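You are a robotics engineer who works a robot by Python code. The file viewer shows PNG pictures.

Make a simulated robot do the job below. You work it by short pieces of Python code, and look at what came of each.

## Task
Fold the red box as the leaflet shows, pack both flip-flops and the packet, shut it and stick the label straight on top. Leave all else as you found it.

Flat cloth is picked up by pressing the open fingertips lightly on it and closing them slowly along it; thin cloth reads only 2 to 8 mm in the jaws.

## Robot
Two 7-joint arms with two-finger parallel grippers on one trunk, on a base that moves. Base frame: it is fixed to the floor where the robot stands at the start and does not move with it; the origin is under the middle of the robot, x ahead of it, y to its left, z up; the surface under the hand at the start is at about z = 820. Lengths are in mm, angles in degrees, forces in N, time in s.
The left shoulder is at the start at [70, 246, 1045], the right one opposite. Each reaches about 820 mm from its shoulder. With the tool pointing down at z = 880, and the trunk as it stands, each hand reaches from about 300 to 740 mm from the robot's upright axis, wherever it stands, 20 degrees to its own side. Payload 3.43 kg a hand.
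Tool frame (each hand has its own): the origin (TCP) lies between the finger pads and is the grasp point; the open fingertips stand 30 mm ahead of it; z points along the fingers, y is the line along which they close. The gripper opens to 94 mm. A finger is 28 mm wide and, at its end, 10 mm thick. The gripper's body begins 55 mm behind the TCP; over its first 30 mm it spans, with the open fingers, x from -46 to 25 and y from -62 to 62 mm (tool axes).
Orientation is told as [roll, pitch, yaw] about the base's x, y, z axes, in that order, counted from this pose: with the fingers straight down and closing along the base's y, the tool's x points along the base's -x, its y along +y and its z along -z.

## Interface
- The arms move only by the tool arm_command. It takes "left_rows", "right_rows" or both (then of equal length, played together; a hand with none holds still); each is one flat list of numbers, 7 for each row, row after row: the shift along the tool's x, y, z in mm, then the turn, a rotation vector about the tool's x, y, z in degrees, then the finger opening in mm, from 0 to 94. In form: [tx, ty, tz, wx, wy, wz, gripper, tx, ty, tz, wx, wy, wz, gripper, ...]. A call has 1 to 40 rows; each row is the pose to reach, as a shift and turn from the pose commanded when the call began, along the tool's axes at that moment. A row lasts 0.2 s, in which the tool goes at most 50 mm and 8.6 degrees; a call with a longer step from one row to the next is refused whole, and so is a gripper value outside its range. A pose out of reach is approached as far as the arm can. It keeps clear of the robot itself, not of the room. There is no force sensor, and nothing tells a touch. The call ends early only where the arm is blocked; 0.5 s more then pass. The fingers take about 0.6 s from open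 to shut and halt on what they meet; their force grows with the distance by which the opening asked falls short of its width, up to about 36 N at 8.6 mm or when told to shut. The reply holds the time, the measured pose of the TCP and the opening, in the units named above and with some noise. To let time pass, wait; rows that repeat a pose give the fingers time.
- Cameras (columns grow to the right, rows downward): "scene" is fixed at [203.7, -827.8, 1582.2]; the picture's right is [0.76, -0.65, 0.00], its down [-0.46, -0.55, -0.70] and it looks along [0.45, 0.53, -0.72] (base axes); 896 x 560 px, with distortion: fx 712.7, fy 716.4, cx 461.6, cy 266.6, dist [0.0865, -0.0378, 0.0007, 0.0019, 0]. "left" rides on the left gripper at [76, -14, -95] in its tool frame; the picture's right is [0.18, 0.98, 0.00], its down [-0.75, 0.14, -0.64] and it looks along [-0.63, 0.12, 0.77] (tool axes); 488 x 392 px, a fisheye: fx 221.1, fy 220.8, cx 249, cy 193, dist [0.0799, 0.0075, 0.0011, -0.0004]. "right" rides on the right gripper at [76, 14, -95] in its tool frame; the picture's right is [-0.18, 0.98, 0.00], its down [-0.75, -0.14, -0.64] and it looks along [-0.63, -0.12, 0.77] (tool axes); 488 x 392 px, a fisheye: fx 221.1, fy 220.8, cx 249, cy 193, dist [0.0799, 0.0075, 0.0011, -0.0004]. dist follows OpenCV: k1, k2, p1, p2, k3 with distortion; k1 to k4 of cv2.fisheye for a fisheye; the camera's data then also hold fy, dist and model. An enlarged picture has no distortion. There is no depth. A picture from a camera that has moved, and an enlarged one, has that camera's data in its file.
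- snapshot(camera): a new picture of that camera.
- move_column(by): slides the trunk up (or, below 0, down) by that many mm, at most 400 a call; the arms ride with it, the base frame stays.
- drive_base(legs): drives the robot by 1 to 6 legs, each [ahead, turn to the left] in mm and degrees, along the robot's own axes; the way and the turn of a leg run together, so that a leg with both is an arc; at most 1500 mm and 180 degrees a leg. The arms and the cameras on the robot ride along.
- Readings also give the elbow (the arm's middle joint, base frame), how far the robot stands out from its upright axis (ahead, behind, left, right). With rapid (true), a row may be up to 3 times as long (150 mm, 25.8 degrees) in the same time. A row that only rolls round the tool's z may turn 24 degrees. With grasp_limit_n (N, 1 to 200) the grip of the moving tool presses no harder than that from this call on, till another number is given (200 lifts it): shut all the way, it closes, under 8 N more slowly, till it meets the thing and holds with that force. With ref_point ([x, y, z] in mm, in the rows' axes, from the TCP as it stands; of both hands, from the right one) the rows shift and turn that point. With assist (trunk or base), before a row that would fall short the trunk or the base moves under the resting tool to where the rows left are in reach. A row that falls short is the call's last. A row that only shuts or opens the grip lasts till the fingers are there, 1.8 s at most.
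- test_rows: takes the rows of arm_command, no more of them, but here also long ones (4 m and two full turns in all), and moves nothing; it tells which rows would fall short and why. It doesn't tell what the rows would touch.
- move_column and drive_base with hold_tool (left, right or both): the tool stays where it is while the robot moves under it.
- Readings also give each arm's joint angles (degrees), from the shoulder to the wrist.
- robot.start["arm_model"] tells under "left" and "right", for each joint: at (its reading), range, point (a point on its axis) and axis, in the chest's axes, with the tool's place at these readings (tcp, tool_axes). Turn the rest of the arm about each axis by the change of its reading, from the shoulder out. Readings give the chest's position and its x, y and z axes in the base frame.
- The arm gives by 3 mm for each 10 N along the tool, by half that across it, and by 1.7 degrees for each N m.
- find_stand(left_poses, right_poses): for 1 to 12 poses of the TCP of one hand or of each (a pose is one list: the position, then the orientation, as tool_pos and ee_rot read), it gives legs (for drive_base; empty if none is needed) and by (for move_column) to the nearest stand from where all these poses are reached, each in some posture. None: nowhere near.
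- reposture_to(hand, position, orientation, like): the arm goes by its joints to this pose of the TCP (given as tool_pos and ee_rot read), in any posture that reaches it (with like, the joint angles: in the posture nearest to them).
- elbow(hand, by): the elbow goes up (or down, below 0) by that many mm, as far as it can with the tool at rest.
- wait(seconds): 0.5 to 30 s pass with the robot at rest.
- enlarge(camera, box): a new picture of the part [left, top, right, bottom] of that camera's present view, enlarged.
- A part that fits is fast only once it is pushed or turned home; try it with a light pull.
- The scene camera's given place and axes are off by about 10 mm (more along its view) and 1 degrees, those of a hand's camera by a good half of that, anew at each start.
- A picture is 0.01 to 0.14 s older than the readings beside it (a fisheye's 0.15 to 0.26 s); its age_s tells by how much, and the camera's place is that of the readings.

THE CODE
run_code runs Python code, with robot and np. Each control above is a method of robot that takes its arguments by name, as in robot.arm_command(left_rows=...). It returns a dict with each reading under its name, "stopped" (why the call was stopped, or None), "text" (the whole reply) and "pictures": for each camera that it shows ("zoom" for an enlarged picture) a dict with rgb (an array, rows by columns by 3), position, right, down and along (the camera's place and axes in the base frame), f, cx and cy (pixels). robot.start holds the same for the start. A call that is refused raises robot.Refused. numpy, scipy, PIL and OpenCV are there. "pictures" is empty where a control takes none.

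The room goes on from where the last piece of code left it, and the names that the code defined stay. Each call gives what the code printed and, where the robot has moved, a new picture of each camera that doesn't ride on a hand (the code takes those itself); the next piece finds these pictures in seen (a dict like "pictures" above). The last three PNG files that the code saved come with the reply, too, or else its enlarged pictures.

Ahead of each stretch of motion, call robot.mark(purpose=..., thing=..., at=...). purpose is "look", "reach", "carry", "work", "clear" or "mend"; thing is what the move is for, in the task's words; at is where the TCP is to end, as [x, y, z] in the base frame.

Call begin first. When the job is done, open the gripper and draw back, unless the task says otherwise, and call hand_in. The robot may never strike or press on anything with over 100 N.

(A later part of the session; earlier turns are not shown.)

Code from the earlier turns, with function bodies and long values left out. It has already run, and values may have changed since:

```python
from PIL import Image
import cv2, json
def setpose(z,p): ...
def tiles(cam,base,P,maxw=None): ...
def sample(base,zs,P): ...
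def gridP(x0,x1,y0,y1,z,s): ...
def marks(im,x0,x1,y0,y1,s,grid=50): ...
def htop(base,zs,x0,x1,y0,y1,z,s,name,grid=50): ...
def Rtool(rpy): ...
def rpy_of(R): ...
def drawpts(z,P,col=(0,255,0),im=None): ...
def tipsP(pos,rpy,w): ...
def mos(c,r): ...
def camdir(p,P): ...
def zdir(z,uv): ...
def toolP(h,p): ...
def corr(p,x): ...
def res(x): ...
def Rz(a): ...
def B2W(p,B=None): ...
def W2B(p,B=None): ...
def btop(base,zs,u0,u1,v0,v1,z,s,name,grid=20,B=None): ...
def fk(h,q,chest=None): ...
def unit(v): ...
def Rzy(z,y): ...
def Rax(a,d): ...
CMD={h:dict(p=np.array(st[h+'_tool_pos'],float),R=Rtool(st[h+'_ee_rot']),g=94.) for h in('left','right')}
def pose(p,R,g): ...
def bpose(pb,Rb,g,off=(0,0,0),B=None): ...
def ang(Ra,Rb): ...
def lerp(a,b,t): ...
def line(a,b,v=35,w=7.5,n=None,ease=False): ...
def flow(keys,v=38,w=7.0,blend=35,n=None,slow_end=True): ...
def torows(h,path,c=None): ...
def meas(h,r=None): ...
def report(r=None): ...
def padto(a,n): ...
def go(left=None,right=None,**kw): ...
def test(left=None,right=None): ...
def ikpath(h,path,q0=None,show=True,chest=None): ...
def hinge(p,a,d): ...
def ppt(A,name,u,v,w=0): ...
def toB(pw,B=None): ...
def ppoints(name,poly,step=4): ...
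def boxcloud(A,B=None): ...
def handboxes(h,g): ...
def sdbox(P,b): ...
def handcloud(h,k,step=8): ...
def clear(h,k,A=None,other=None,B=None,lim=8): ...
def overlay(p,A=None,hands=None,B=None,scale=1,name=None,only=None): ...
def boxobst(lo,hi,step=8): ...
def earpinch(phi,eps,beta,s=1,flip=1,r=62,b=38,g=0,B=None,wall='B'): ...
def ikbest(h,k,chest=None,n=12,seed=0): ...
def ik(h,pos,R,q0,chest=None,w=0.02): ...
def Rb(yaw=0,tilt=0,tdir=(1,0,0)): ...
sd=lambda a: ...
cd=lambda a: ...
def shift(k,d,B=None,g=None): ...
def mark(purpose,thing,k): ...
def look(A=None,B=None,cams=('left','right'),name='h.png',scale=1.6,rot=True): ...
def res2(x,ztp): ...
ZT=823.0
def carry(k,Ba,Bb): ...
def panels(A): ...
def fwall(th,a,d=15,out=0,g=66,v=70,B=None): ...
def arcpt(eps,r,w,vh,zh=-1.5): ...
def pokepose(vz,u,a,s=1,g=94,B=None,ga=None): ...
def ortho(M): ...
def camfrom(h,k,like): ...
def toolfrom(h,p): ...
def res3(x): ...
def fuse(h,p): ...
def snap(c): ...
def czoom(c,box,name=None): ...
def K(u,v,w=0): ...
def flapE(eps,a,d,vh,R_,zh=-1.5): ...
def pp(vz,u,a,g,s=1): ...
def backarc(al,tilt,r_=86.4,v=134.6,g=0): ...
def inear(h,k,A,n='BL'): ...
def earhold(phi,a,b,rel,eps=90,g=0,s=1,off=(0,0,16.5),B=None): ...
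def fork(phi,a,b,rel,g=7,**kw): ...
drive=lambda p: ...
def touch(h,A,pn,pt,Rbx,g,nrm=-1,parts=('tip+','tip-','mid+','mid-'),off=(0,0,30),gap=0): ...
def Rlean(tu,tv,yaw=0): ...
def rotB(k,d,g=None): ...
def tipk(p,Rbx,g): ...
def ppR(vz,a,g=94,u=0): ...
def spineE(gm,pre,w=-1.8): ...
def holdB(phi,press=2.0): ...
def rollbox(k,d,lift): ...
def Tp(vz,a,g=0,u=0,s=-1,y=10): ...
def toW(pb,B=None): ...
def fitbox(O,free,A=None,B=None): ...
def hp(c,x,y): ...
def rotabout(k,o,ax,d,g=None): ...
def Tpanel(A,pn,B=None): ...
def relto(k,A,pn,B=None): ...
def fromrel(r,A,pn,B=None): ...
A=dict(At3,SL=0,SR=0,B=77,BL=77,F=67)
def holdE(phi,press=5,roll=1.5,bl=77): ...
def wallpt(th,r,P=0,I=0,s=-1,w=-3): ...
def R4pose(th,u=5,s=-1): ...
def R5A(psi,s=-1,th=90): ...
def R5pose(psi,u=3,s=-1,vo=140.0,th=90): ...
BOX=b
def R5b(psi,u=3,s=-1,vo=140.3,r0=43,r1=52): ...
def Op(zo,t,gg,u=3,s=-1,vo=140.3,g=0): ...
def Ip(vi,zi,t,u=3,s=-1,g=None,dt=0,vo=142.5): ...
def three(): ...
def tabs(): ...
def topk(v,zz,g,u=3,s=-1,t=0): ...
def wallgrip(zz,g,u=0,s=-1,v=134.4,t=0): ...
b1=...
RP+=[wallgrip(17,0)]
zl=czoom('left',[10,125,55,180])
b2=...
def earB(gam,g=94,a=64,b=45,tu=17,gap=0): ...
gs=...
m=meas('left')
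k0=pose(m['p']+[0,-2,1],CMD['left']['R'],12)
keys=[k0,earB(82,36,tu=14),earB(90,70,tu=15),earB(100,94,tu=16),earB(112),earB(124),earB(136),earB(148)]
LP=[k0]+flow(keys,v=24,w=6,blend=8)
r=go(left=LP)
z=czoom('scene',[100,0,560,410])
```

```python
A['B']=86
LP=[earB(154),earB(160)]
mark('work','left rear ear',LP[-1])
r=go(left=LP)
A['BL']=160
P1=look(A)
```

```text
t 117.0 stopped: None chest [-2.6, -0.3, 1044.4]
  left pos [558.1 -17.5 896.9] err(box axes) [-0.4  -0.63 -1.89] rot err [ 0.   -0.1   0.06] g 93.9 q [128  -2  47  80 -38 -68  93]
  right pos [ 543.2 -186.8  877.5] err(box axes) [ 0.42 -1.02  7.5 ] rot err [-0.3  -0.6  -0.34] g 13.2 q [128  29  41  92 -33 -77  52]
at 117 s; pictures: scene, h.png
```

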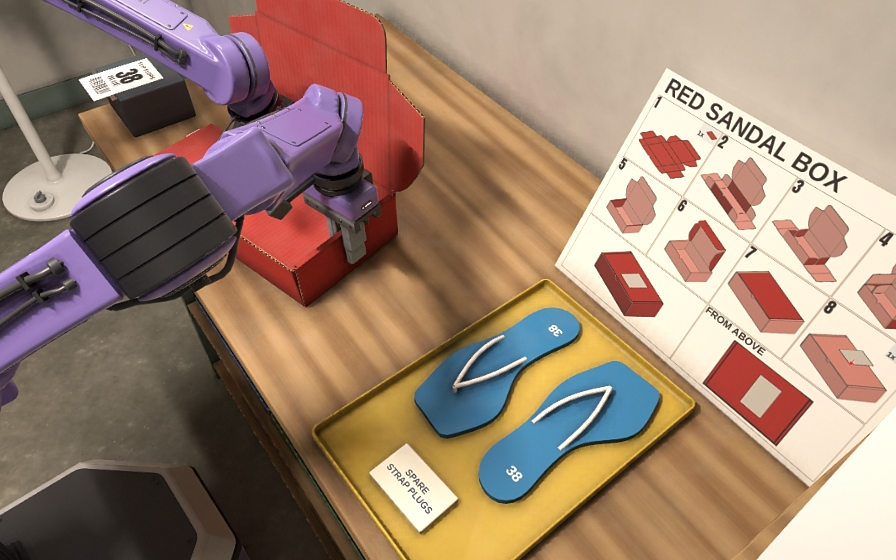

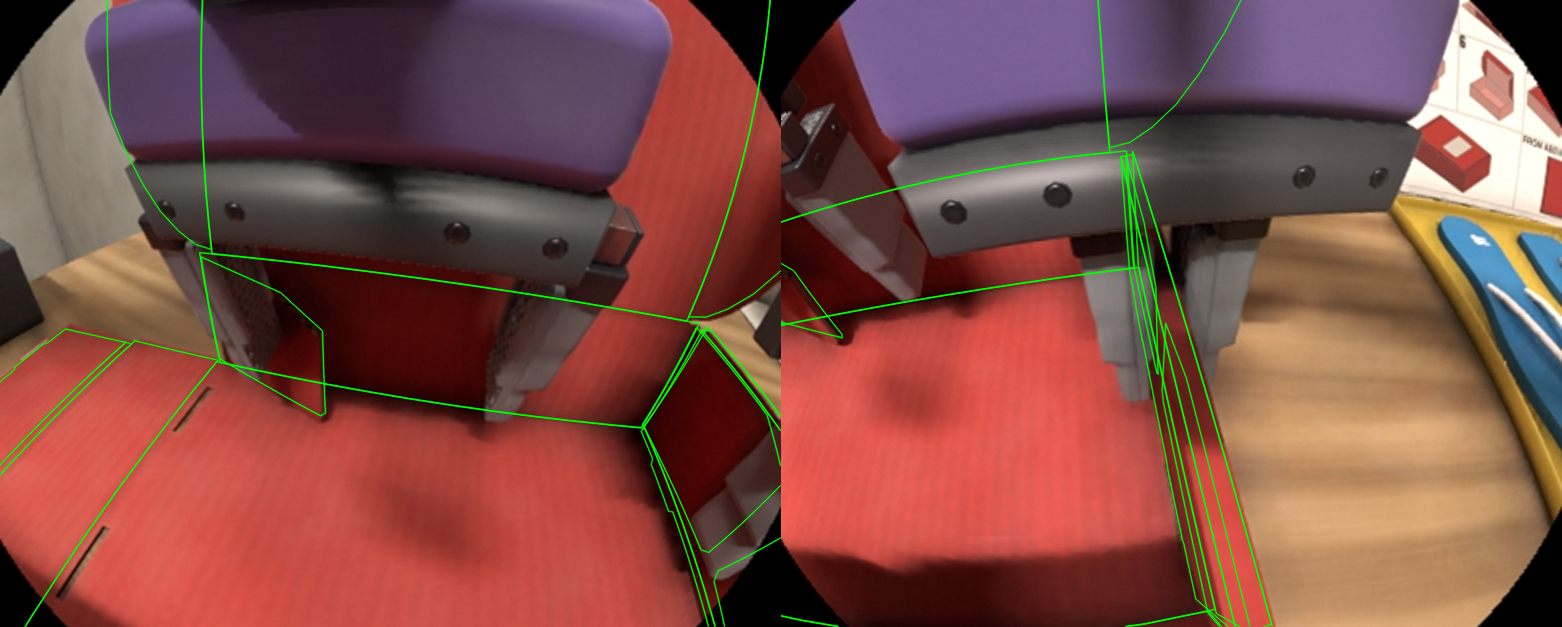

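```python
def earF(gam,a=63,b=42,tu=0,gap=0,g=0):
    return touch('left',dict(A,FL=gam),'FL',K(-92-b,135.5+a),Rlean(tu,0),g,off=(0,0,30),gap=gap)
kA=[earB(166),earB(172)]
kf0=earF(0,gap=9)
up=shift(kf0,(0,0,52))
kB=[kA[-1],earB(150),earB(125),earB(105,b=58),shift(earB(92,b=60,tu=12),(-5,4,26),g=70),shift(earB(90,b=60,tu=6),(-60,70,36),g=15),up,kf0]
LPa=kA+flow(kB,v=36,w=6,blend=18)
LPb=[earF(g_) for g_ in (8,22,38,56,74,92,110,128,145,158,167,172)]
Ax=dict(A,BL=87)
for k in LPa[4:]: print(toB(k['p']),round(k['g']),clear('left',k,Ax,other=CMD['right'],lim=8))
for g_,k in zip((8,22,38,56,74,92,110,128,145,158,167,172),LPb): print(g_,toB(k['p']),clear('left',k,dict(Ax,FL=g_),other=CMD['right'],lim=8))
test(left=LPa+LPb)
```

```text
[22.34 78.17 94.95] 89 [(4.2, 'tip+', 'BL')]
[ 14.67  99.74 119.36] 64 []
[ -6.99 128.64 124.73] 41 []
[-30.77 156.91 128.6 ] 18 []
[-63.41 172.82 126.59] 10 []
[-95.48 185.29 123.6 ] 5 []
[-122.24  195.69  114.91] 0 []
[-125.13  196.81   89.1 ] 0 []
[-125.13  196.81   68.84] 0 []
8 [-109.15  199.44   70.23] [(0.1, 'mid-', 'FL'), (2.3, 'mid+', 'FL'), (3.3, 'tip-', 'FL'), (4.6, 'tip+', 'FL')]
22 [-95.38 201.93  71.44] [(0.1, 'mid-', 'FL'), (4.4, 'tip-', 'FL'), (6.2, 'mid+', 'FL')]
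38 [-77.6  200.09  72.99] [(0.1, 'mid-', 'FL'), (5.2, 'tip-', 'FL')]
56 [-57.6  190.63  74.74] [(0.1, 'mid-', 'FL'), (5.7, 'tip-', 'FL')]
74 [-40.84 171.91  76.21] [(0.1, 'mid-', 'FL'), (4.4, 'tip-', 'FL')]
92 [-32.   151.02  76.98] [(0.1, 'mid-', 'FL'), (5.7, 'tip-', 'FL')]
110 [-28.83 133.78  77.26] [(0.1, 'mid-', 'FL'), (5.3, 'tip-', 'FL')]
128 [-31.37 114.45  77.04] [(0.1, 'mid-', 'FL'), (4.6, 'tip-', 'FL')]
145 [-41.09  95.88  76.19] [(0.1, 'mid-', 'FL'), (2.5, 'tip-', 'FL')]
158 [-54.1   83.5   75.05] [(0.1, 'mid-', 'FL'), (0.3, 'tip-', 'FL'), (3.4, 'mid+', 'FL'), (3.4, 'tip+', 'FL')]
167 [-62.98  77.63  74.27] [(0.1, 'tip-', 'FL'), (0.8, 'mid-', 'FL'), (2.2, 'tip+', 'FL'), (2.3, 'mid+', 'FL')]
172 [-68.78  74.95  73.77] [(0.1, 'tip-', 'FL'), (0.6, 'mid-', 'FL'), (1.2, 'tip+', 'FL'), (1.3, 'mid+', 'FL')]
every row is in reach
at 117 s; pictures: scene
```

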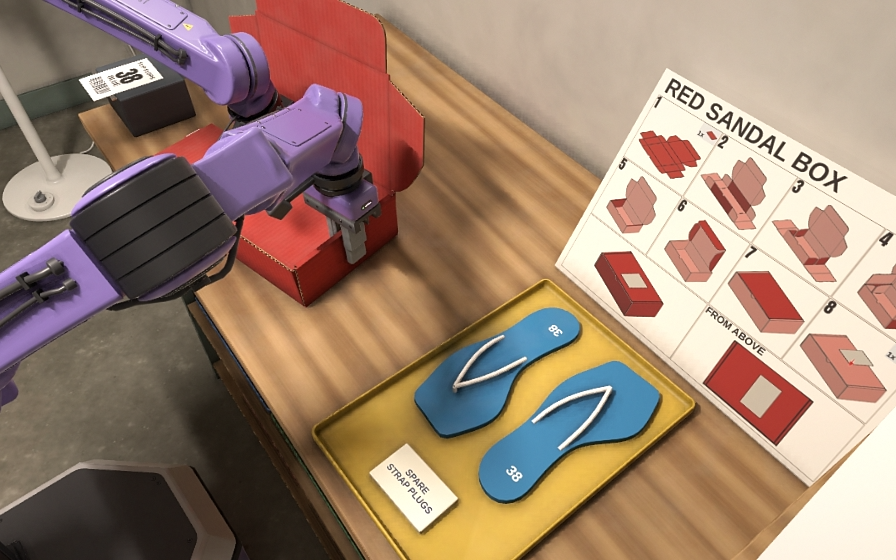

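```python
kf0=earF(0,gap=9,b=35); up=shift(kf0,(0,0,58))
kB=[kA[-1],earB(150),earB(125),earB(105,b=58),shift(earB(92,b=60,tu=12),(-5,4,26),g=70),shift(earB(90,b=60,tu=6),(-60,70,36),g=15),up,kf0]
mark('work','left rear ear',kA[-1]); go(left=kA)
mark('reach','left front ear',kf0); go(left=flow(kB,v=36,w=6,blend=18))
Pm=look(dict(A,BL=87),name='h0.png')
LPb=[earF(g_,b=35) for g_ in (6,20,37,56,74,92,110,128,145,158,167,172)]
mark('work','left front ear',LPb[-1]); go(left=LPb)
A.update(BL=87,FL=172)
P1=look(A)
```

```text
t 117.9 stopped: None chest [-2.7, -0.3, 1044.4]
  left pos [570.4 -21.2 898. ] err(box axes) [-1.77 -0.    0.1 ] rot err [-0.1  -0.1   0.13] g 93.9 q [126  -4  47  76 -37 -69  92]
  right pos [ 543.3 -186.8  877.5] err(box axes) [ 0.52 -1.04  7.5 ] rot err [-0.3  -0.7  -0.34] g 13.2 q [128  29  41  92 -34 -77  52]
t 121.2 stopped: None chest [-0.8, -1.2, 1044.8]
  left pos [355.7 113.  883.8] err(box axes) [ 0.1  -1.63 -1.07] rot err [-0.3  -0.2   0.06] g 0.2 q [147  29  42 131 -38 -63  97]
  right pos [ 541.6 -186.4  877.6] err(box axes) [-1.07 -0.31  7.6 ] rot err [-0.3  -0.7  -0.34] g 13.2 q [128  29  41  92 -34 -76  52]
t 124.1 stopped: None chest [-1.5, 0.4, 1044.7]
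  left pos [436.1   6.4 893.2] err(box axes) [ 0.33 -0.12  3.27] rot err [-0.2  -0.1   0.06] g 0.2 q [134   8  50 102 -27 -70  95]
  right pos [ 541.7 -184.5  877.1] err(box axes) [-0.6   1.53  7.1 ] rot err [-0.2  -0.7  -0.44] g 13.2 q [128  29  41  92 -34 -76  52]
at 124 s; pictures: scene, h0.png, h.png
```

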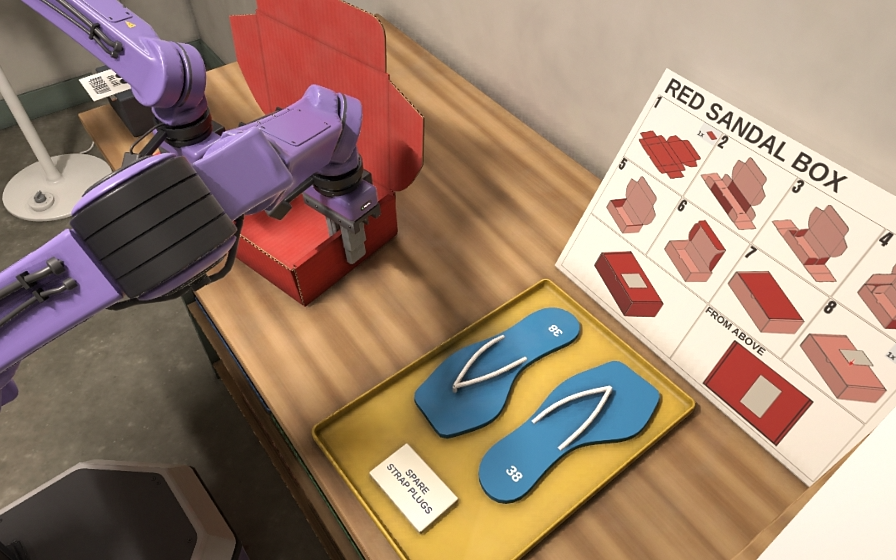

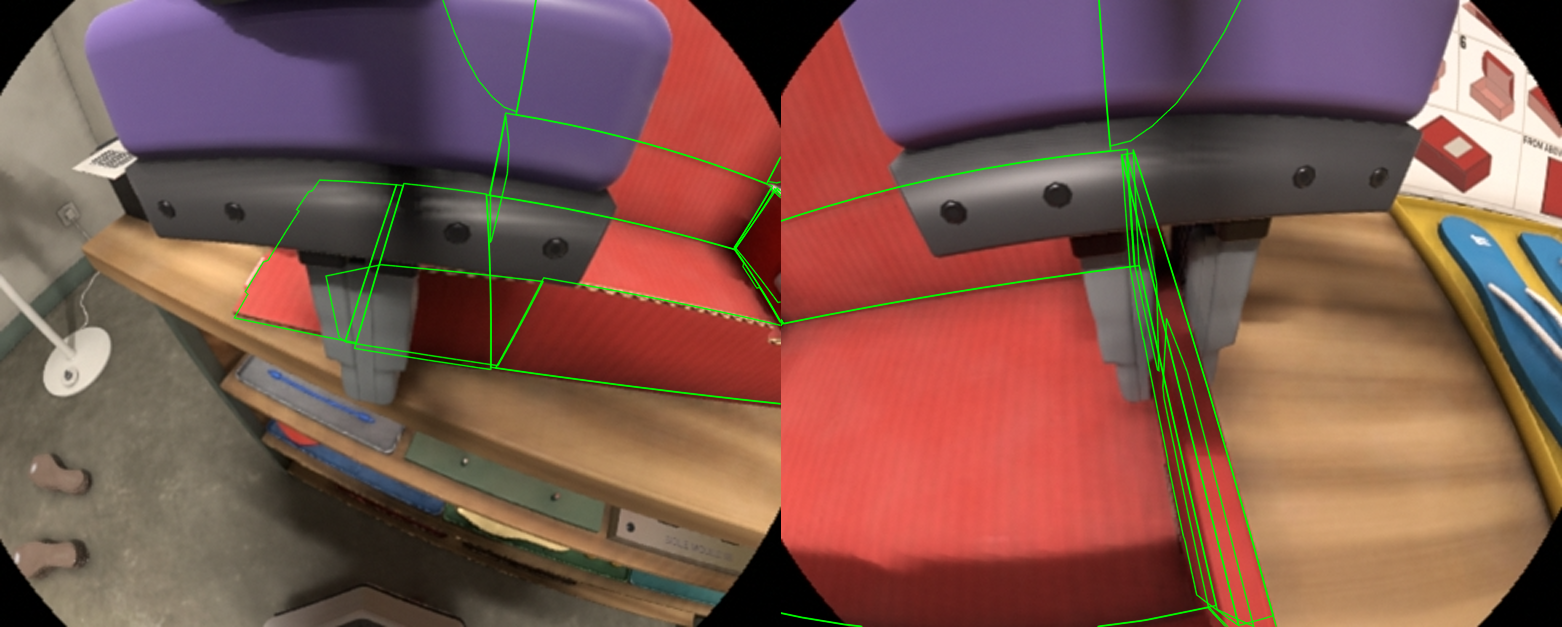

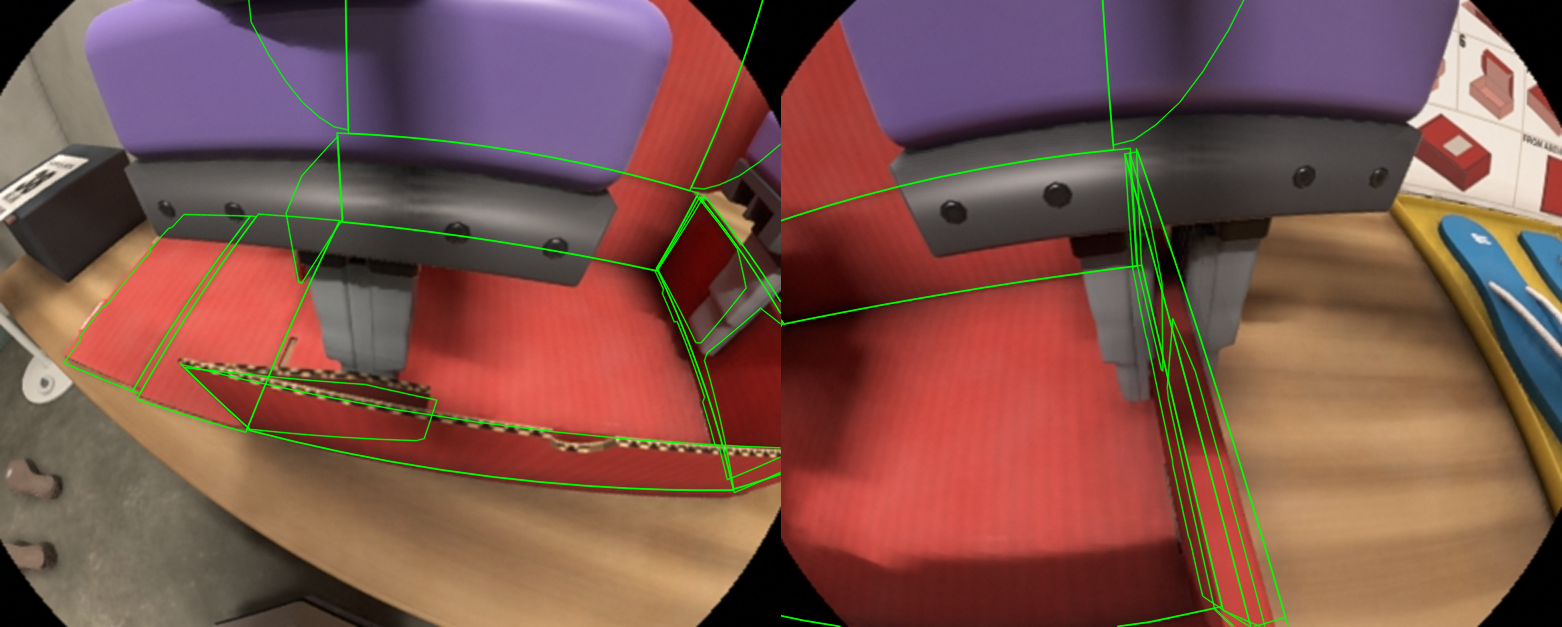

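```python
B1=dict(BOX); B2=dict(c=np.array([510.,-135.]),yaw=0.0)
RG=wallgrip(24.5,0)
def gripk(B,lift=0,roll=0):
    k=carry(RG,B1,B); k=rotabout(k,toW([0,-137,-3],B),Rz(B['yaw'])@[1,0,0],roll); k['p'][2]+=lift; return k
def lerpB(a,b,t): return dict(c=a['c']+(b['c']-a['c'])*t,yaw=a['yaw']+(b['yaw']-a['yaw'])*t)
kL=[CMD['left'],earF(150,b=37),earF(125,b=40),earF(100,b=45),shift(earF(85,b=55),(5,22,10))]
BOX=B2; kend=Tp((312,24),30,0,3,s=1); kmid=Tp((285,85),22,0,-5,s=1); BOX=B1
LP=flow(kL+[kmid,kend],v=26,w=5,blend=15)
n=len(LP); print(n)
RP=[CMD['right']]*3+[gripk(B1,0)]+flow([gripk(B1,0),gripk(lerpB(B1,B2,0.12),14,1.5),gripk(lerpB(B1,B2,0.6),24,3),gripk(B2,25,3)],n=n-6,blend=15)
RP=padto(RP,n)
for i,(kl,kr) in enumerate(zip(LP,RP)):
    # box pose implied by the right hand
    yaw=np.degrees(np.arctan2(-kr['R'][0,1],kr['R'][1,1])); roll=np.degrees(np.arcsin(kr['R'][2,1]))
    o=kr['p']+kr['R']@RG['R'].T@(toW([0,0,0],B1)-RG['p'])
    Bx=dict(c=o[:2],yaw=yaw,roll=roll,pitch=0,dz=o[2]-ZT)
    print(i,kl['p'],round(Bx['dz']),round(roll,1),clear('left',kl,dict(A,FL=87),B=Bx,other=kr,lim=12))
test(left=LP,right=RP)
```

```text
14
0 [445.49  16.67 891.93] -8 0.0 []
1 [455.58  31.17 894.5 ] -8 0.0 []
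2 [461.6   50.94 897.59] -8 0.0 [(8.5, 'mid+', 'FL')]
3 [459.71  73.57 902.58] 0 0.0 [(-4.9, 'tip+', 'FL'), (-0.5, 'mid+', 'FL'), (0.8, 'tip-', 'FL'), (1.1, 'mid-', 'FL')]
4 [455.45  95.98 913.34] 8 0.7 [(8.2, 'mid-', 'FL')]
5 [457.68 118.17 923.51] 17 1.5 []
6 [468.76 130.52 925.56] 23 2.0 []
7 [479.85 142.76 927.56] 27 2.5 []
8 [490.7  154.73 929.5 ] 30 2.9 []
9 [500.99 166.25 930.85] 32 3.0 []
10 [507.03 178.17 915.78] 32 3.0 []
11 [509.39 187.05 896.91] 32 3.0 [(8.6, 'tip-', 'IL')]
12 [511.4  194.63 880.8 ] 32 3.0 []
13 [513.   200.66 867.98] 32 3.0 []
every row is in reach
at 124 s; pictures: scene
```

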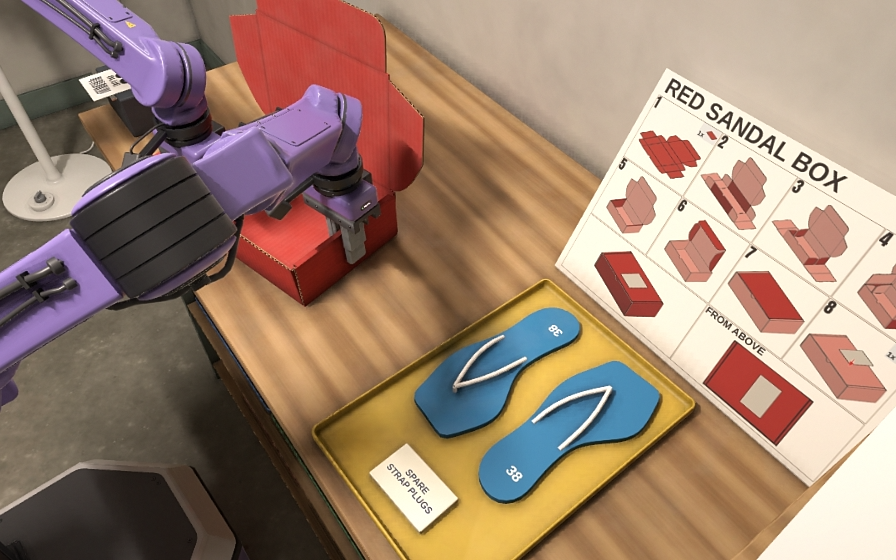

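```python
mark('reach','left side wall',LP[-1]); go(left=LP,right=RP)
BOX=dict(B2); A.update(FL=87,BL=87,SL=-3)
Bt=dict(B2,roll=2,pitch=0,dz=29)
P1=look(A,B=Bt)
z=czoom('scene',[100,0,560,410]); overlay(z,A,B=Bt,scale=1.8,name='z1.png')
```

```text
t 128.5 stopped: None chest [-0.2, -0.4, 1045.8]
  left pos [514.1 198.1 866.1] err(box axes) [ 0.58 -2.73 -1.88] rot err [-0.08  0.12  0.  ] g 0.2 q [120  54  50 101 -29 -66  44]
  right pos [ 510.4 -271.3  902.8] err(box axes) [0.61 1.01 0.24] rot err [-0.08  0.12  0.2 ] g 13.2 q [140  44  33 101 -33 -80  55]
at 129 s; pictures: scene, h.png, z1.png
```

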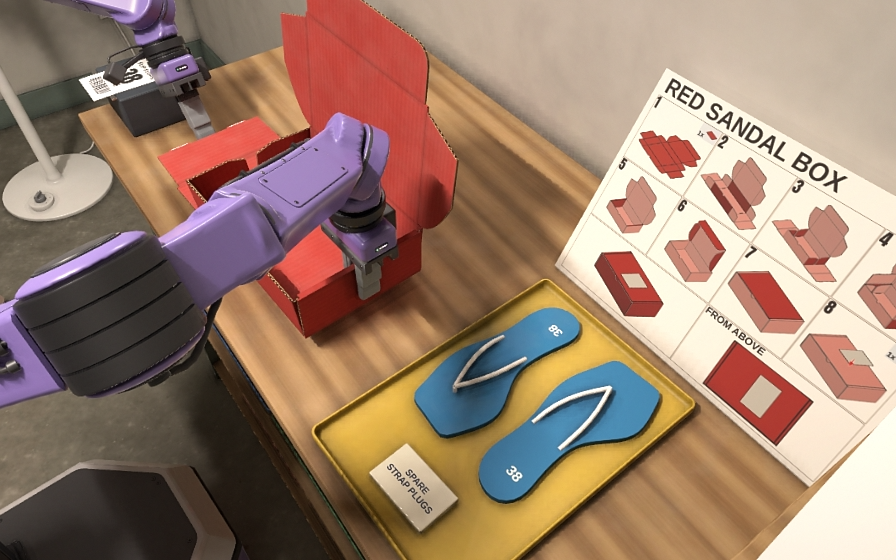

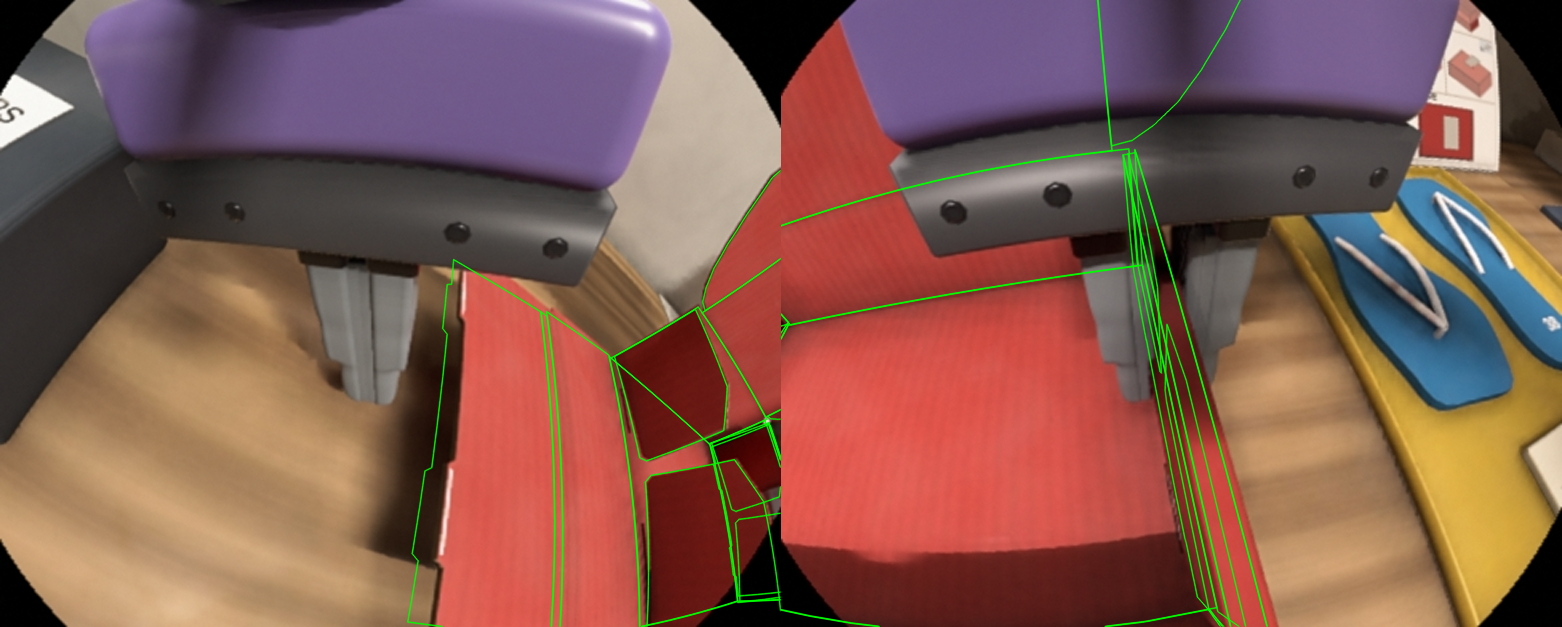

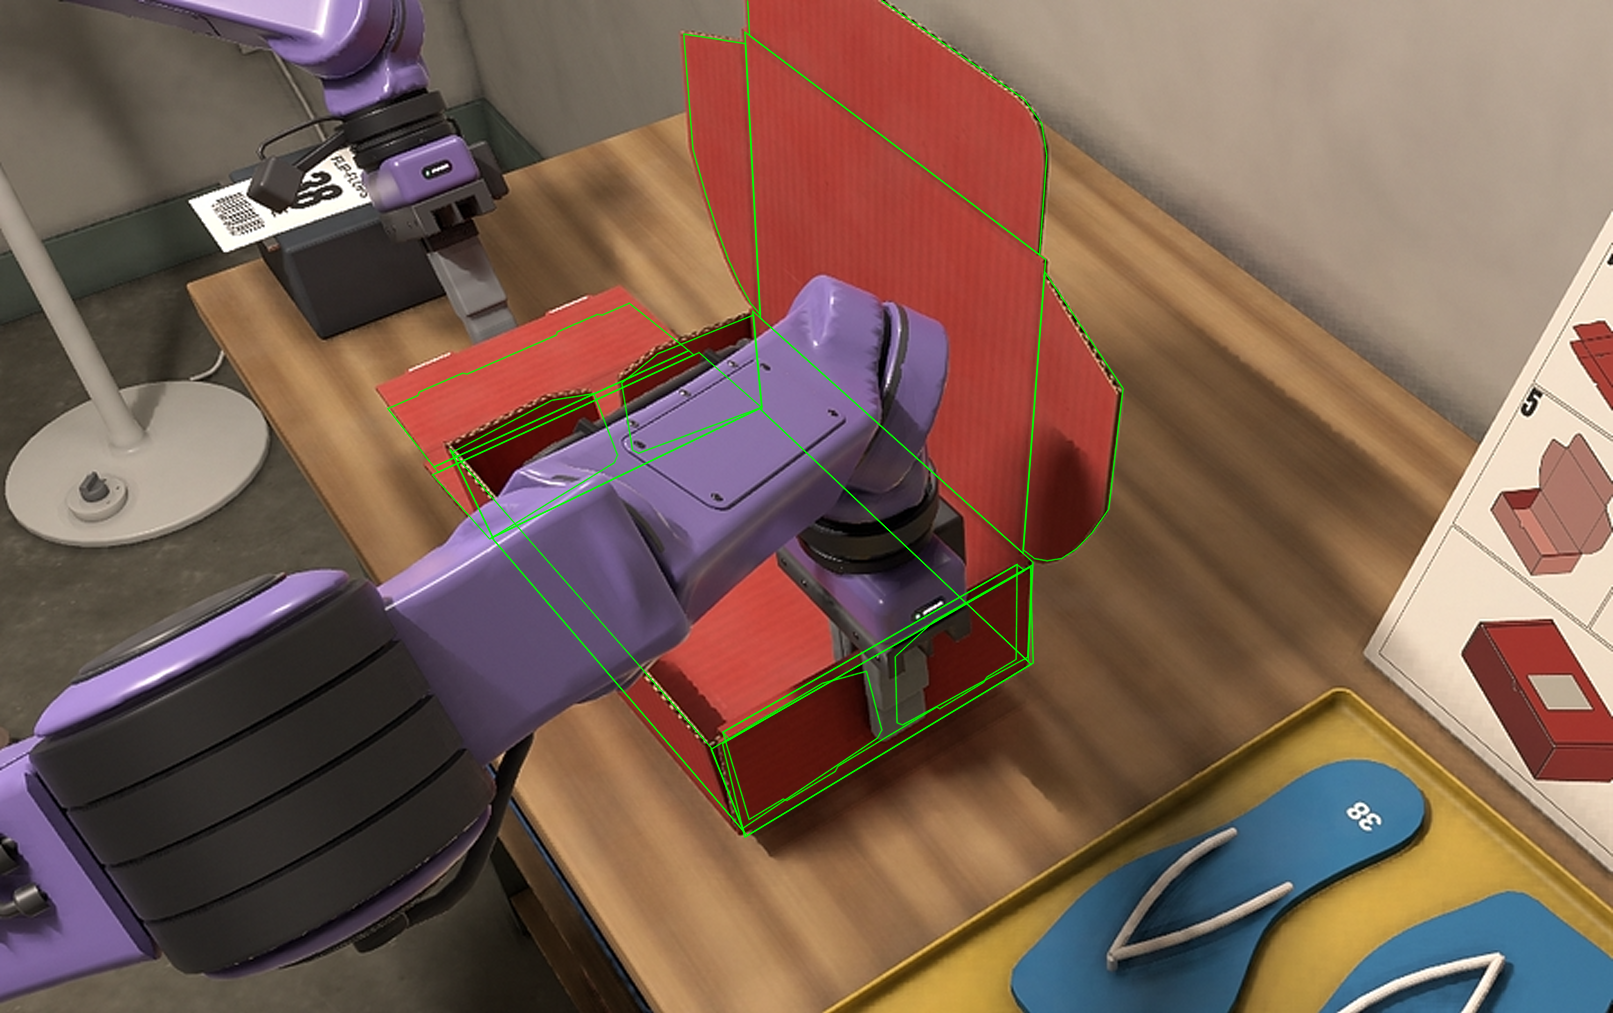

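```python
O=[(z,1.8,(377,388),'IL',K(-86.5,294.5)),(z,1.8,(622,286),'IL',K(86.5,294.5)),(*hp('left',441,553),'IL',K(-64,297.3)),(*hp('left',450,467),'IL',K(-34,297.3)),(*hp('left',551,309),'SL',K(93.5,215)),
(z,1.8,(683,32),'DL',K(318,193.5)),(z,1.8,(1121,388),'DR',K(318,-193.5)),(z,1.8,(744,836),'floor',K(-92,-138.7,-3)),(z,1.8,(1033,663),'SR',K(93.5,-138.7,-3)),(z,1.8,(447,445),'F',K(-167,136)),(z,1.8,(712,745),'F',K(-167,-136)),(*hp('left',613,357),'floor',K(92,137)),(*hp('left',643,459),'BL',K(96,223)),(*hp('left',650,477),'FL',K(-96,223))]
At,Bt=fitbox(O,['x','y','yaw','roll','pitch','dz','SL','B','F','BL','FL'],A=A,B=Bt)
print(toW(ppt(At,'IL',0,292,-3),Bt))
for th in (16,18,20,22): print(th,wallpt(th,154.5,s=1),R4pose(th,u=3,s=1)['p'])
```

```text
{'x': 509.1, 'y': -134.3, 'yaw': 0.0, 'roll': 2.3, 'pitch': 0.6, 'dz': 30.9, 'SL': 1.2, 'B': 86.4, 'F': 85.1, 'BL': 85.0, 'FL': 87.7} res [0.82 0.43 1.8  0.24 2.66 0.64 0.71 0.41 1.28 0.67 1.44 1.39 1.05 0.01]
[508.83 157.51 865.66]
16 [286.84  39.7 ] [513.   168.15 866.24]
18 [285.37  44.88] [513.   166.64 870.89]
20 [283.71  50.02] [513.   164.92 875.49]
22 [281.88  55.09] [513.   163.02 880.03]
at 129 s; pictures: none, as the robot has not moved
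```

```python
_hinge0=hinge
def hinge(o,ax,a): return _hinge0((o[0],o[1],-1.5),ax,a)
BOX=dict(c=np.array([509.5,-134.5]),yaw=0.0); A.update(B=86.4,F=85.1,BL=85,FL=88,SL=0)
print(ppt(dict(A,SR=90,PR=90,IR=90),'IR',0,-292,-3))
ths=[15,16.5,19,23,29,35,42,49,56,63,70,76,82,86,88.5]
LP=[Tp((299,22),34,0,3,s=1),Tp((284,23),38,0,3,s=1)]+[R4pose(t,u=3,s=1) for t in ths]
RP=[CMD['right']]*2+line(CMD['right'],gripk(B2,-6,-2),n=4,ease=True)
for t,k in zip([15,15]+ths,LP): print(t,k['p'],round(k['g']),clear('left',k,dict(A,SL=t),other=RP[-1],lim=10 if t<30 else 3))
mark('work','left side wall',LP[-1]); go(left=LP,right=RP)
A.update(SL=88.5,FL=89,BL=89)
P1=look(A)
z=czoom('scene',[100,0,560,410]); overlay(z,A,scale=1.8,name='z1.png')
```

```text
[   0.   -129.76    1.58]
15 [512.5  189.57 864.28] 0 []
15 [512.5  175.85 863.48] 0 [(6.1, 'tip-', 'IL'), (9.8, 'mid-', 'IL')]
15 [512.5  168.95 863.85] 0 [(-0.1, 'tip-', 'IL'), (6.1, 'mid-', 'IL'), (9.9, 'tip+', 'IL')]
16.5 [512.5  167.87 867.34] 0 [(-0.0, 'tip-', 'IL'), (6.1, 'mid-', 'IL'), (10.0, 'tip+', 'IL')]
19 [512.5  165.82 873.11] 0 [(0.0, 'tip-', 'IL'), (5.9, 'mid-', 'IL')]
23 [512.5  161.91 882.16] 0 [(0.1, 'tip-', 'IL'), (5.8, 'mid-', 'IL')]
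29 [512.5  154.61 895.8 ] 0 [(0.2, 'tip-', 'IL'), (5.4, 'mid-', 'IL')]
35 [512.5  145.77 909.23] 0 [(0.2, 'tip-', 'IL')]
42 [512.5  133.7  923.68] 0 [(0.2, 'tip-', 'IL')]
49 [512.5  122.03 935.41] 0 [(0.5, 'tip-', 'IL')]
56 [512.5  109.02 945.63] 0 [(0.7, 'tip-', 'IL')]
63 [512.5   97.59 946.1 ] 13 [(0.8, 'tip-', 'IL')]
70 [512.5   86.03 944.44] 26 [(0.8, 'tip-', 'IL')]
76 [512.5   76.24 941.35] 37 [(0.4, 'tip-', 'IL')]
82 [512.5   66.73 936.77] 49 [(0.2, 'tip-', 'IL')]
86 [512.5   60.62 932.93] 56 [(1.1, 'tip-', 'IL')]
88.5 [512.5   55.4  933.25] 56 [(1.1, 'tip-', 'IL')]
t 133.2 stopped: None chest [-0.3, 1.3, 1046.6]
  left pos [512.   53.8 934.6] err(box axes) [-0.5  -1.6   1.35] rot err [-0.3 -0.1 -0.1] g 56.2 q [116  44  61 100 -17 -52  41]
  right pos [ 509.9 -265.6  876. ] err(box axes) [-0.1   1.79  4.63] rot err [ 0.9 -0.4 -0.1] g 13.4 q [137  41  32 102 -38 -76  58]
at 133 s; pictures: scene, h.png, z1.png
```

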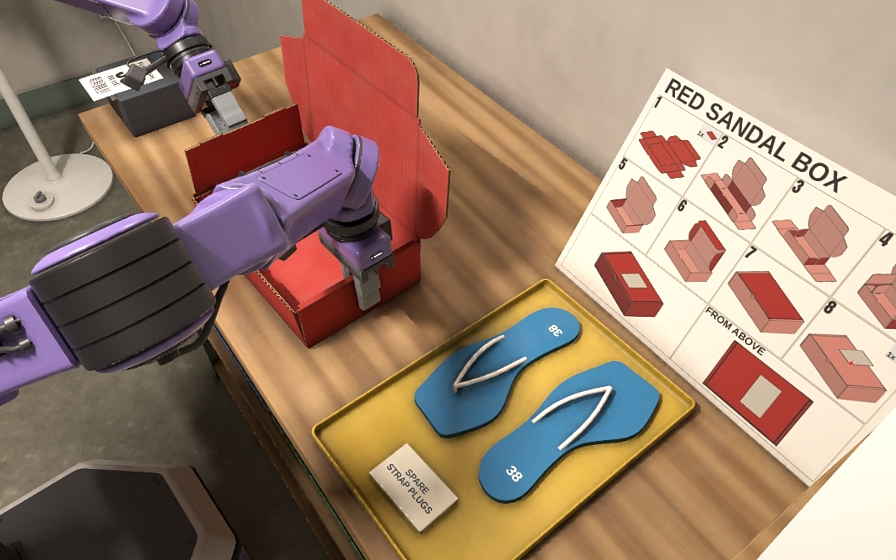

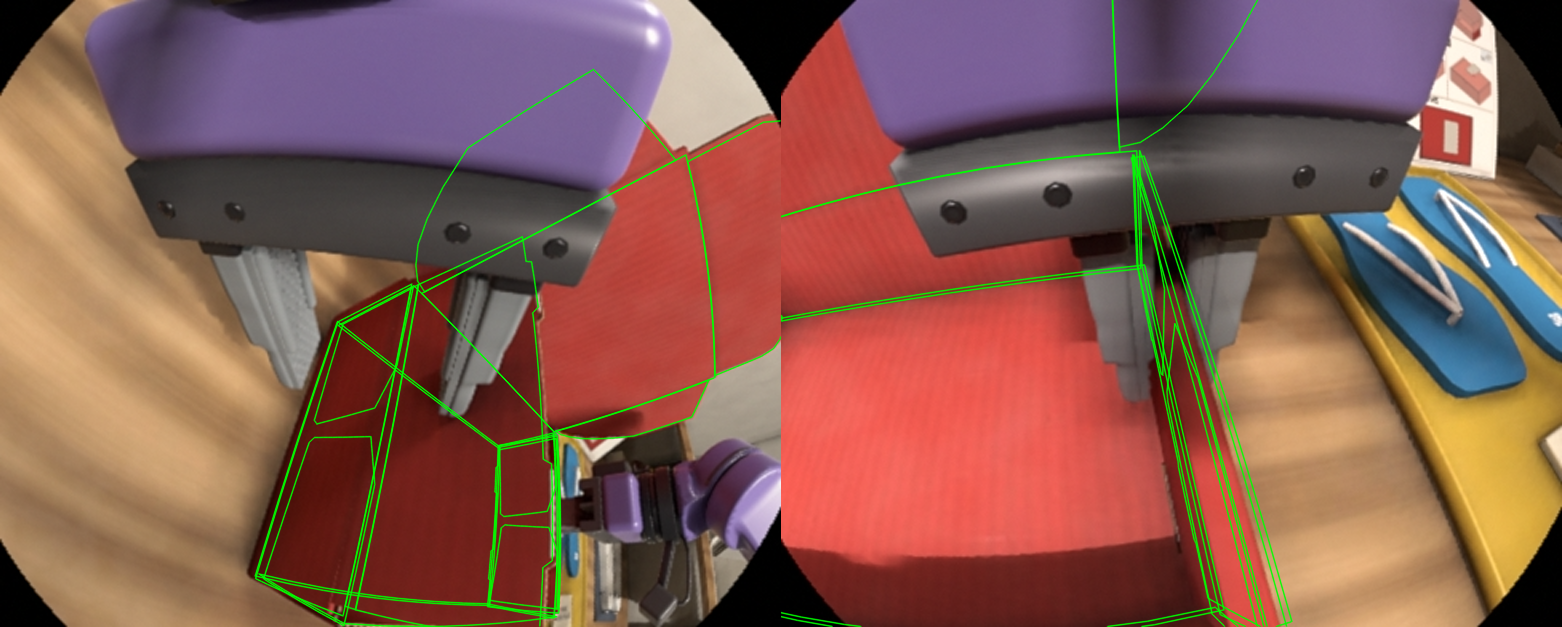

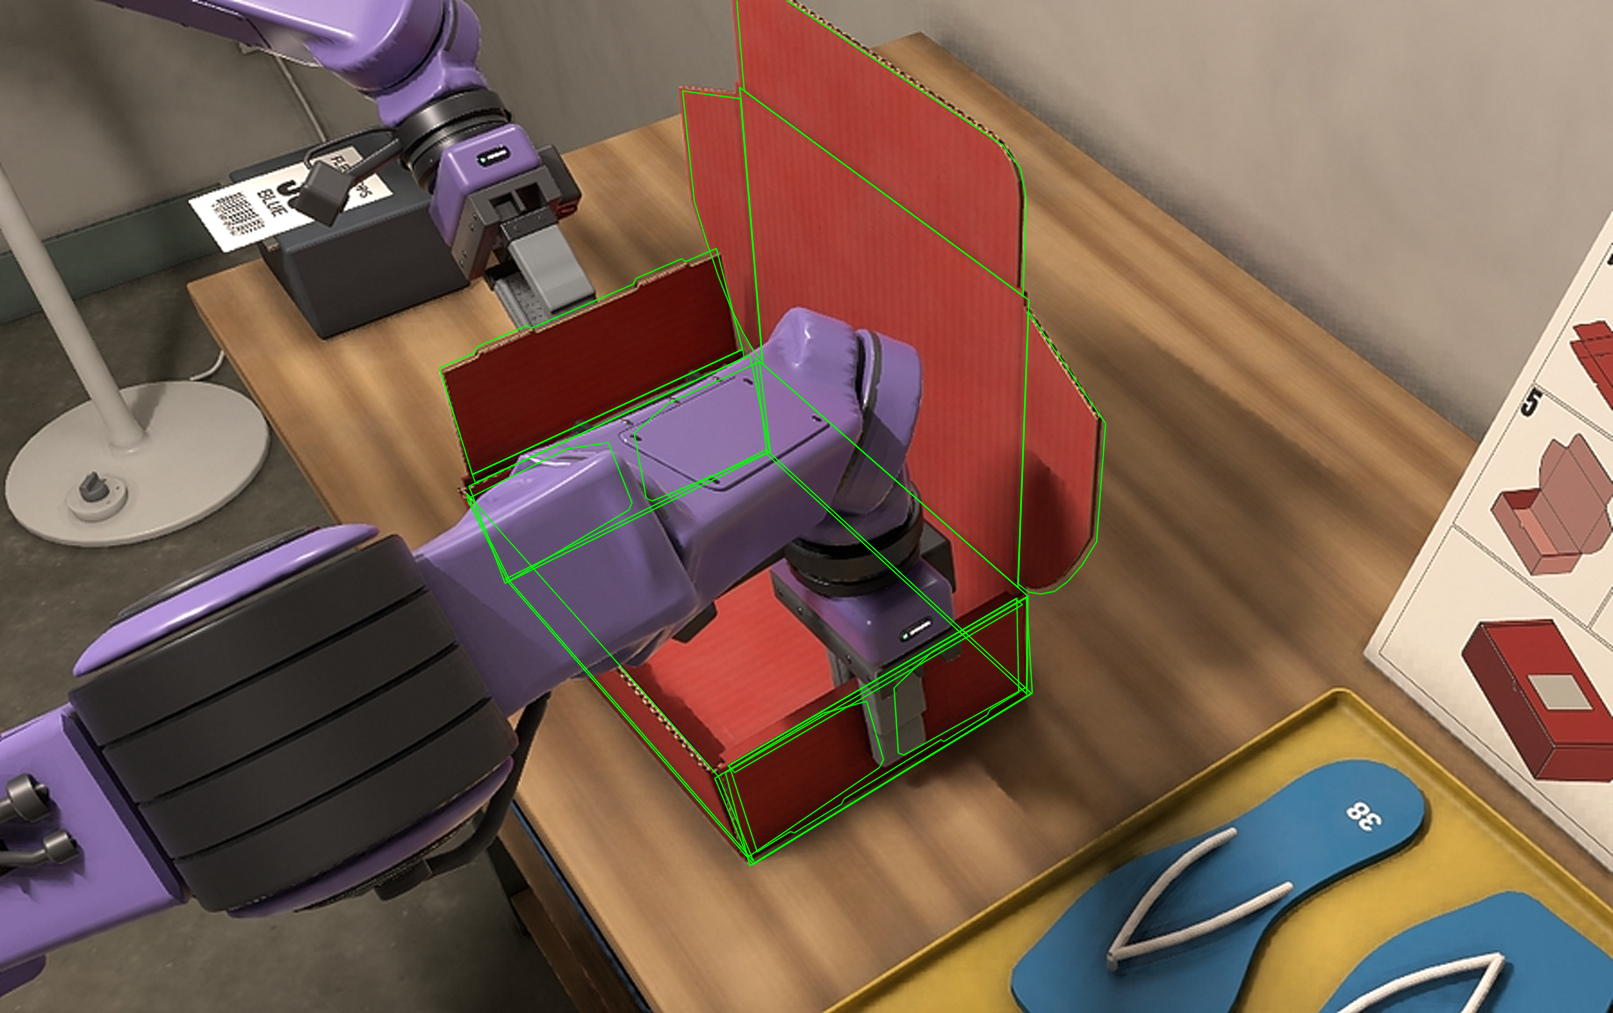

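```python
O=[(z,1.8,(683,87),'DL',K(318,193.5,-1.5)),(z,1.8,(1101,419),'DR',K(318,-193.5,-1.5)),(z,1.8,(750,864),'SR',K(-93.5,-138.7,-3)),(z,1.8,(1033,692),'SR',K(93.5,-138.7,-3)),(z,1.8,(461,490),'F',K(-167,136,-1.5)),
(*hp('left',248,573),'SL',K(-93.5,138.7,-3)),(*hp('left',335,320),'SL',K(93.5,138.7,-3)),(*hp('left',411,279),'SL',K(93.5,215,-3)),(z,1.8,(441,371),'IL',K(-86.5,294.5,-1.5)),(z,1.8,(719,253),'IL',K(86.5,294.5,-1.5)),(*hp('left',331,611),'SL',K(-93.5,215,-3))]
a,b=fitbox(O,['x','y','yaw','SL','PL','B','F'],A=A)
BOX=b; A.update(B=a['B'],F=a['F'])
def R5L(psi,u=3,s=1):
    P=min(psi,np.interp(psi,[95,130,180],[95,108,95])); I=psi-P
    t=np.interp(psi,[0,60,90,112,130,145,158,180],[48,30,20,14,6,-2,-8,-8])
    if 90-psi>=t:
        r=np.interp(psi,[0,40,60],[38,38,43]); C=wallpt(90,81.9+r,P,I,s); k=Tp(C,t,np.interp(psi,[0,60],[56,53]),u,s,10); N=np.interp(psi,[0,60],[5,12])
    else:
        r=np.interp(psi,[60,90,120,145],[33,42,49,53]); C=wallpt(90,81.9+r,P,I,s)
        g=max((139.0+np.interp(psi,[60,90,105],[11,3,0.3])-C[0])/cd(t),(141-C[0])*cd(t)-(75.7-C[1])*sd(t) if psi>115 else 0)
        k=Tp(C,t,g,u,s,0); N=np.interp(psi,[60,100],[12,18])
        if psi>90: k['g']=g-N*(-cd(psi))/4.2
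    k['p'][2]-=N*sd(psi)/3.3*0.9
    return k
ps=[0,6,14,23,33,43,53,63,73,83,93,102,111,120,129,137,144,151,157,161]
for p in ps:
    k=R5L(p); P=min(p,np.interp(p,[95,130,180],[95,108,95])); print(p,toB(k['p']),round(k['g'],1),[c for c in clear('left',k,dict(A,SL=90,PL=P,IL=p-P),other=CMD['right'],lim=15) if c[2] not in('SL','IL','PL','BL','FL')])
print(toB(CMD['left']['p']))
test(left=[R5L(p) for p in ps])
```

```text
{'x': 509.6, 'y': -132.2, 'yaw': -0.2, 'SL': 89.4, 'PL': 3.8, 'B': 86.6, 'F': 84.8} res [0.72 1.3  1.13 0.93 1.1  1.25 2.6  2.11 1.07 1.59 1.54]
0 [  3.   186.76 110.23] 56.0 []
6 [  3.   182.25 111.59] 55.7 []
14 [  3.   176.23 112.6 ] 55.3 []
23 [  3.   169.56 112.65] 54.9 []
33 [  3.   162.47 111.44] 54.4 []
43 [  3.   155.41 109.54] 53.9 []
53 [  3.   147.52 107.43] 53.4 []
63 [  3.   140.37 103.99] 53.4 []
73 [  3.   134.62  99.65] 55.3 []
83 [  3.   129.29  94.18] 56.2 []
93 [  3.   124.88  87.63] 55.8 []
102 [  3.   122.16  81.53] 54.1 []
111 [  3.   120.59  75.44] 52.3 []
120 [  3.   119.23  69.99] 49.7 []
129 [  3.   118.73  65.01] 45.5 []
137 [  3.   118.44  61.4 ] 41.1 []
144 [  3.   119.89  58.43] 39.5 []
151 [  3.  122.1  56.4] 36.7 []
157 [  3.   124.25  55.12] 34.2 []
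161 [  3.   125.99  54.05] 31.3 []
[  2.19 187.64 110.25]
every row is in reach
at 133 s; pictures: scene
```

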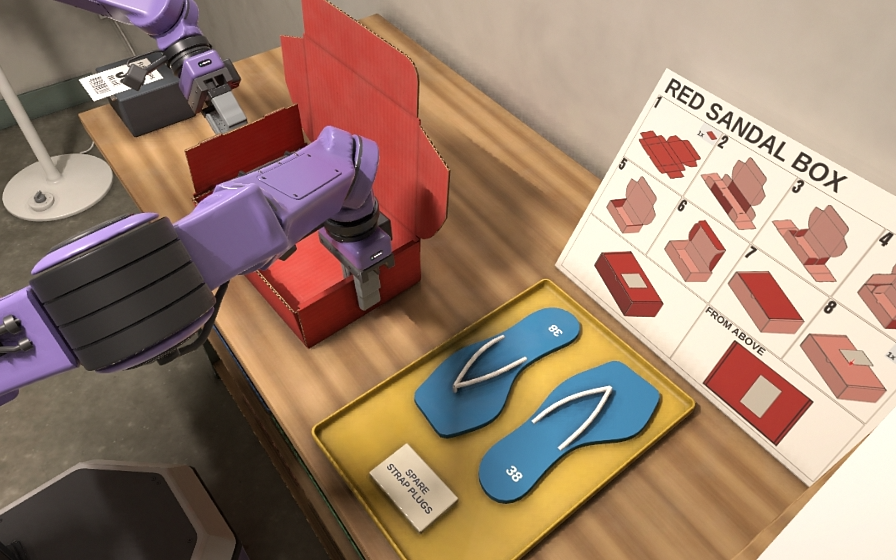

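```python
def IpL(vi,zi,t,g=None,dt=0): return Ip(vi,zi,t,u=3,s=1,g=g,dt=dt,vo=141.0)
LP=[R5L(p) for p in ps[1:]]+[IpL(120,25.5,-8,g=16,dt=-1),IpL(127,27,-7,g=0,dt=-2),IpL(130,27.5,-4.5,g=0,dt=-2),IpL(130.3,27.5,-2,g=0,dt=-2),IpL(130.3,27.5,-2,g=0,dt=-2)]
for k in LP[-7:]: print(toB(k['p']),k['g'])
mark('work','left inner wall',LP[-1]); r=go(left=LP,grasp_limit_n=200); print(r['text'])
A.update(SL=90,PL=85,IL=95)
def tabsL():
    zl=czoom('left',[165,10,265,130]); a=cv2.resize(np.clip((zl['rgb'][::-1,::-1]/255.)**0.7*255,0,255).astype(np.uint8),None,fx=1.6,fy=1.6,interpolation=cv2.INTER_CUBIC)
    zr=czoom('right',[400,60,488,200]); b=cv2.resize(np.clip((zr['rgb'][::-1,::-1]/255.)**0.5*255,0,255).astype(np.uint8),None,fx=1.6,fy=1.6,interpolation=cv2.INTER_CUBIC)
    Image.fromarray(np.hstack([a,b])).save('l.png')
    m=meas('left'); print(toB(m['p']+m['R']@[0,-m['g']/2,30]),toB(m['p']+m['R']@[0,m['g']/2,30]))
tabsL(); P1=look(A)
```

```text
[  3.   124.25  55.12] 34.1639969871023
[  3.   125.99  54.05] 31.250245860450644
[  3.   129.74  57.16] 16
[  3.   133.32  58.  ] 0
[  3.   135.09  57.99] 0
[  3.   135.48  57.7 ] 0
[  3.   135.48  57.7 ] 0
t 138.6 stopped: None chest [-0.9, -1.0, 1044.5]
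  left pos [514.    2.3 885.4] err(box axes) [ 0.9  -0.93  4.7 ] rot err [-0.9  -0.5   0.02] g 13.0 q [128   0  45  82 -19 -77  74]
  right pos [ 508.8 -268.5  876.3] err(box axes) [-1.2  -1.11  4.93] rot err [ 1.1 -0.5 -0.1] g 13.1 q [137  41  32 102 -38 -77  58]
time_s: 138.6
left_tool_pos: [514.0, 2.3, 885.4]
left_ee_rot: [3.1, -0.5, -0.2]
left_gripper_width: 13.0
left_joint angles: [128.4, -0.4, 45.0, 81.5, -19.2, -76.6, 74.5]
left_elbow: [310.5, 223.9, 1207.9]
right_tool_pos: [508.8, -268.5, 876.3]
right_ee_rot: [-0.9, -0.5, -0.1]
right_gripper_width: 13.1
right_joint angles: [136.9, 41.2, 32.3, 102.1, -38.2, -76.6, 58.2]
right_elbow: [243.5, -425.5, 1195.4]
left joints allow a turn about the tool's z of: [300.0, -90.0]
trunk travel left (down, up): [-625.0, 215.0]
robot x, y, heading: [3.1, -1.1, 0.1]
stands out: [568.0, 272.0, 313.0, 505.0]
chest position: [-0.9, -1.0, 1044.5]
chest axes: [[1.0, 0.0, 0.0017], [0.0, 1.0, 0.0001], [-0.0017, -0.0001, 1.0]]
[  4.16 129.68  32.09] [  4.15 142.66  32.8 ]
at 139 s; pictures: scene, l.png, h.png
```

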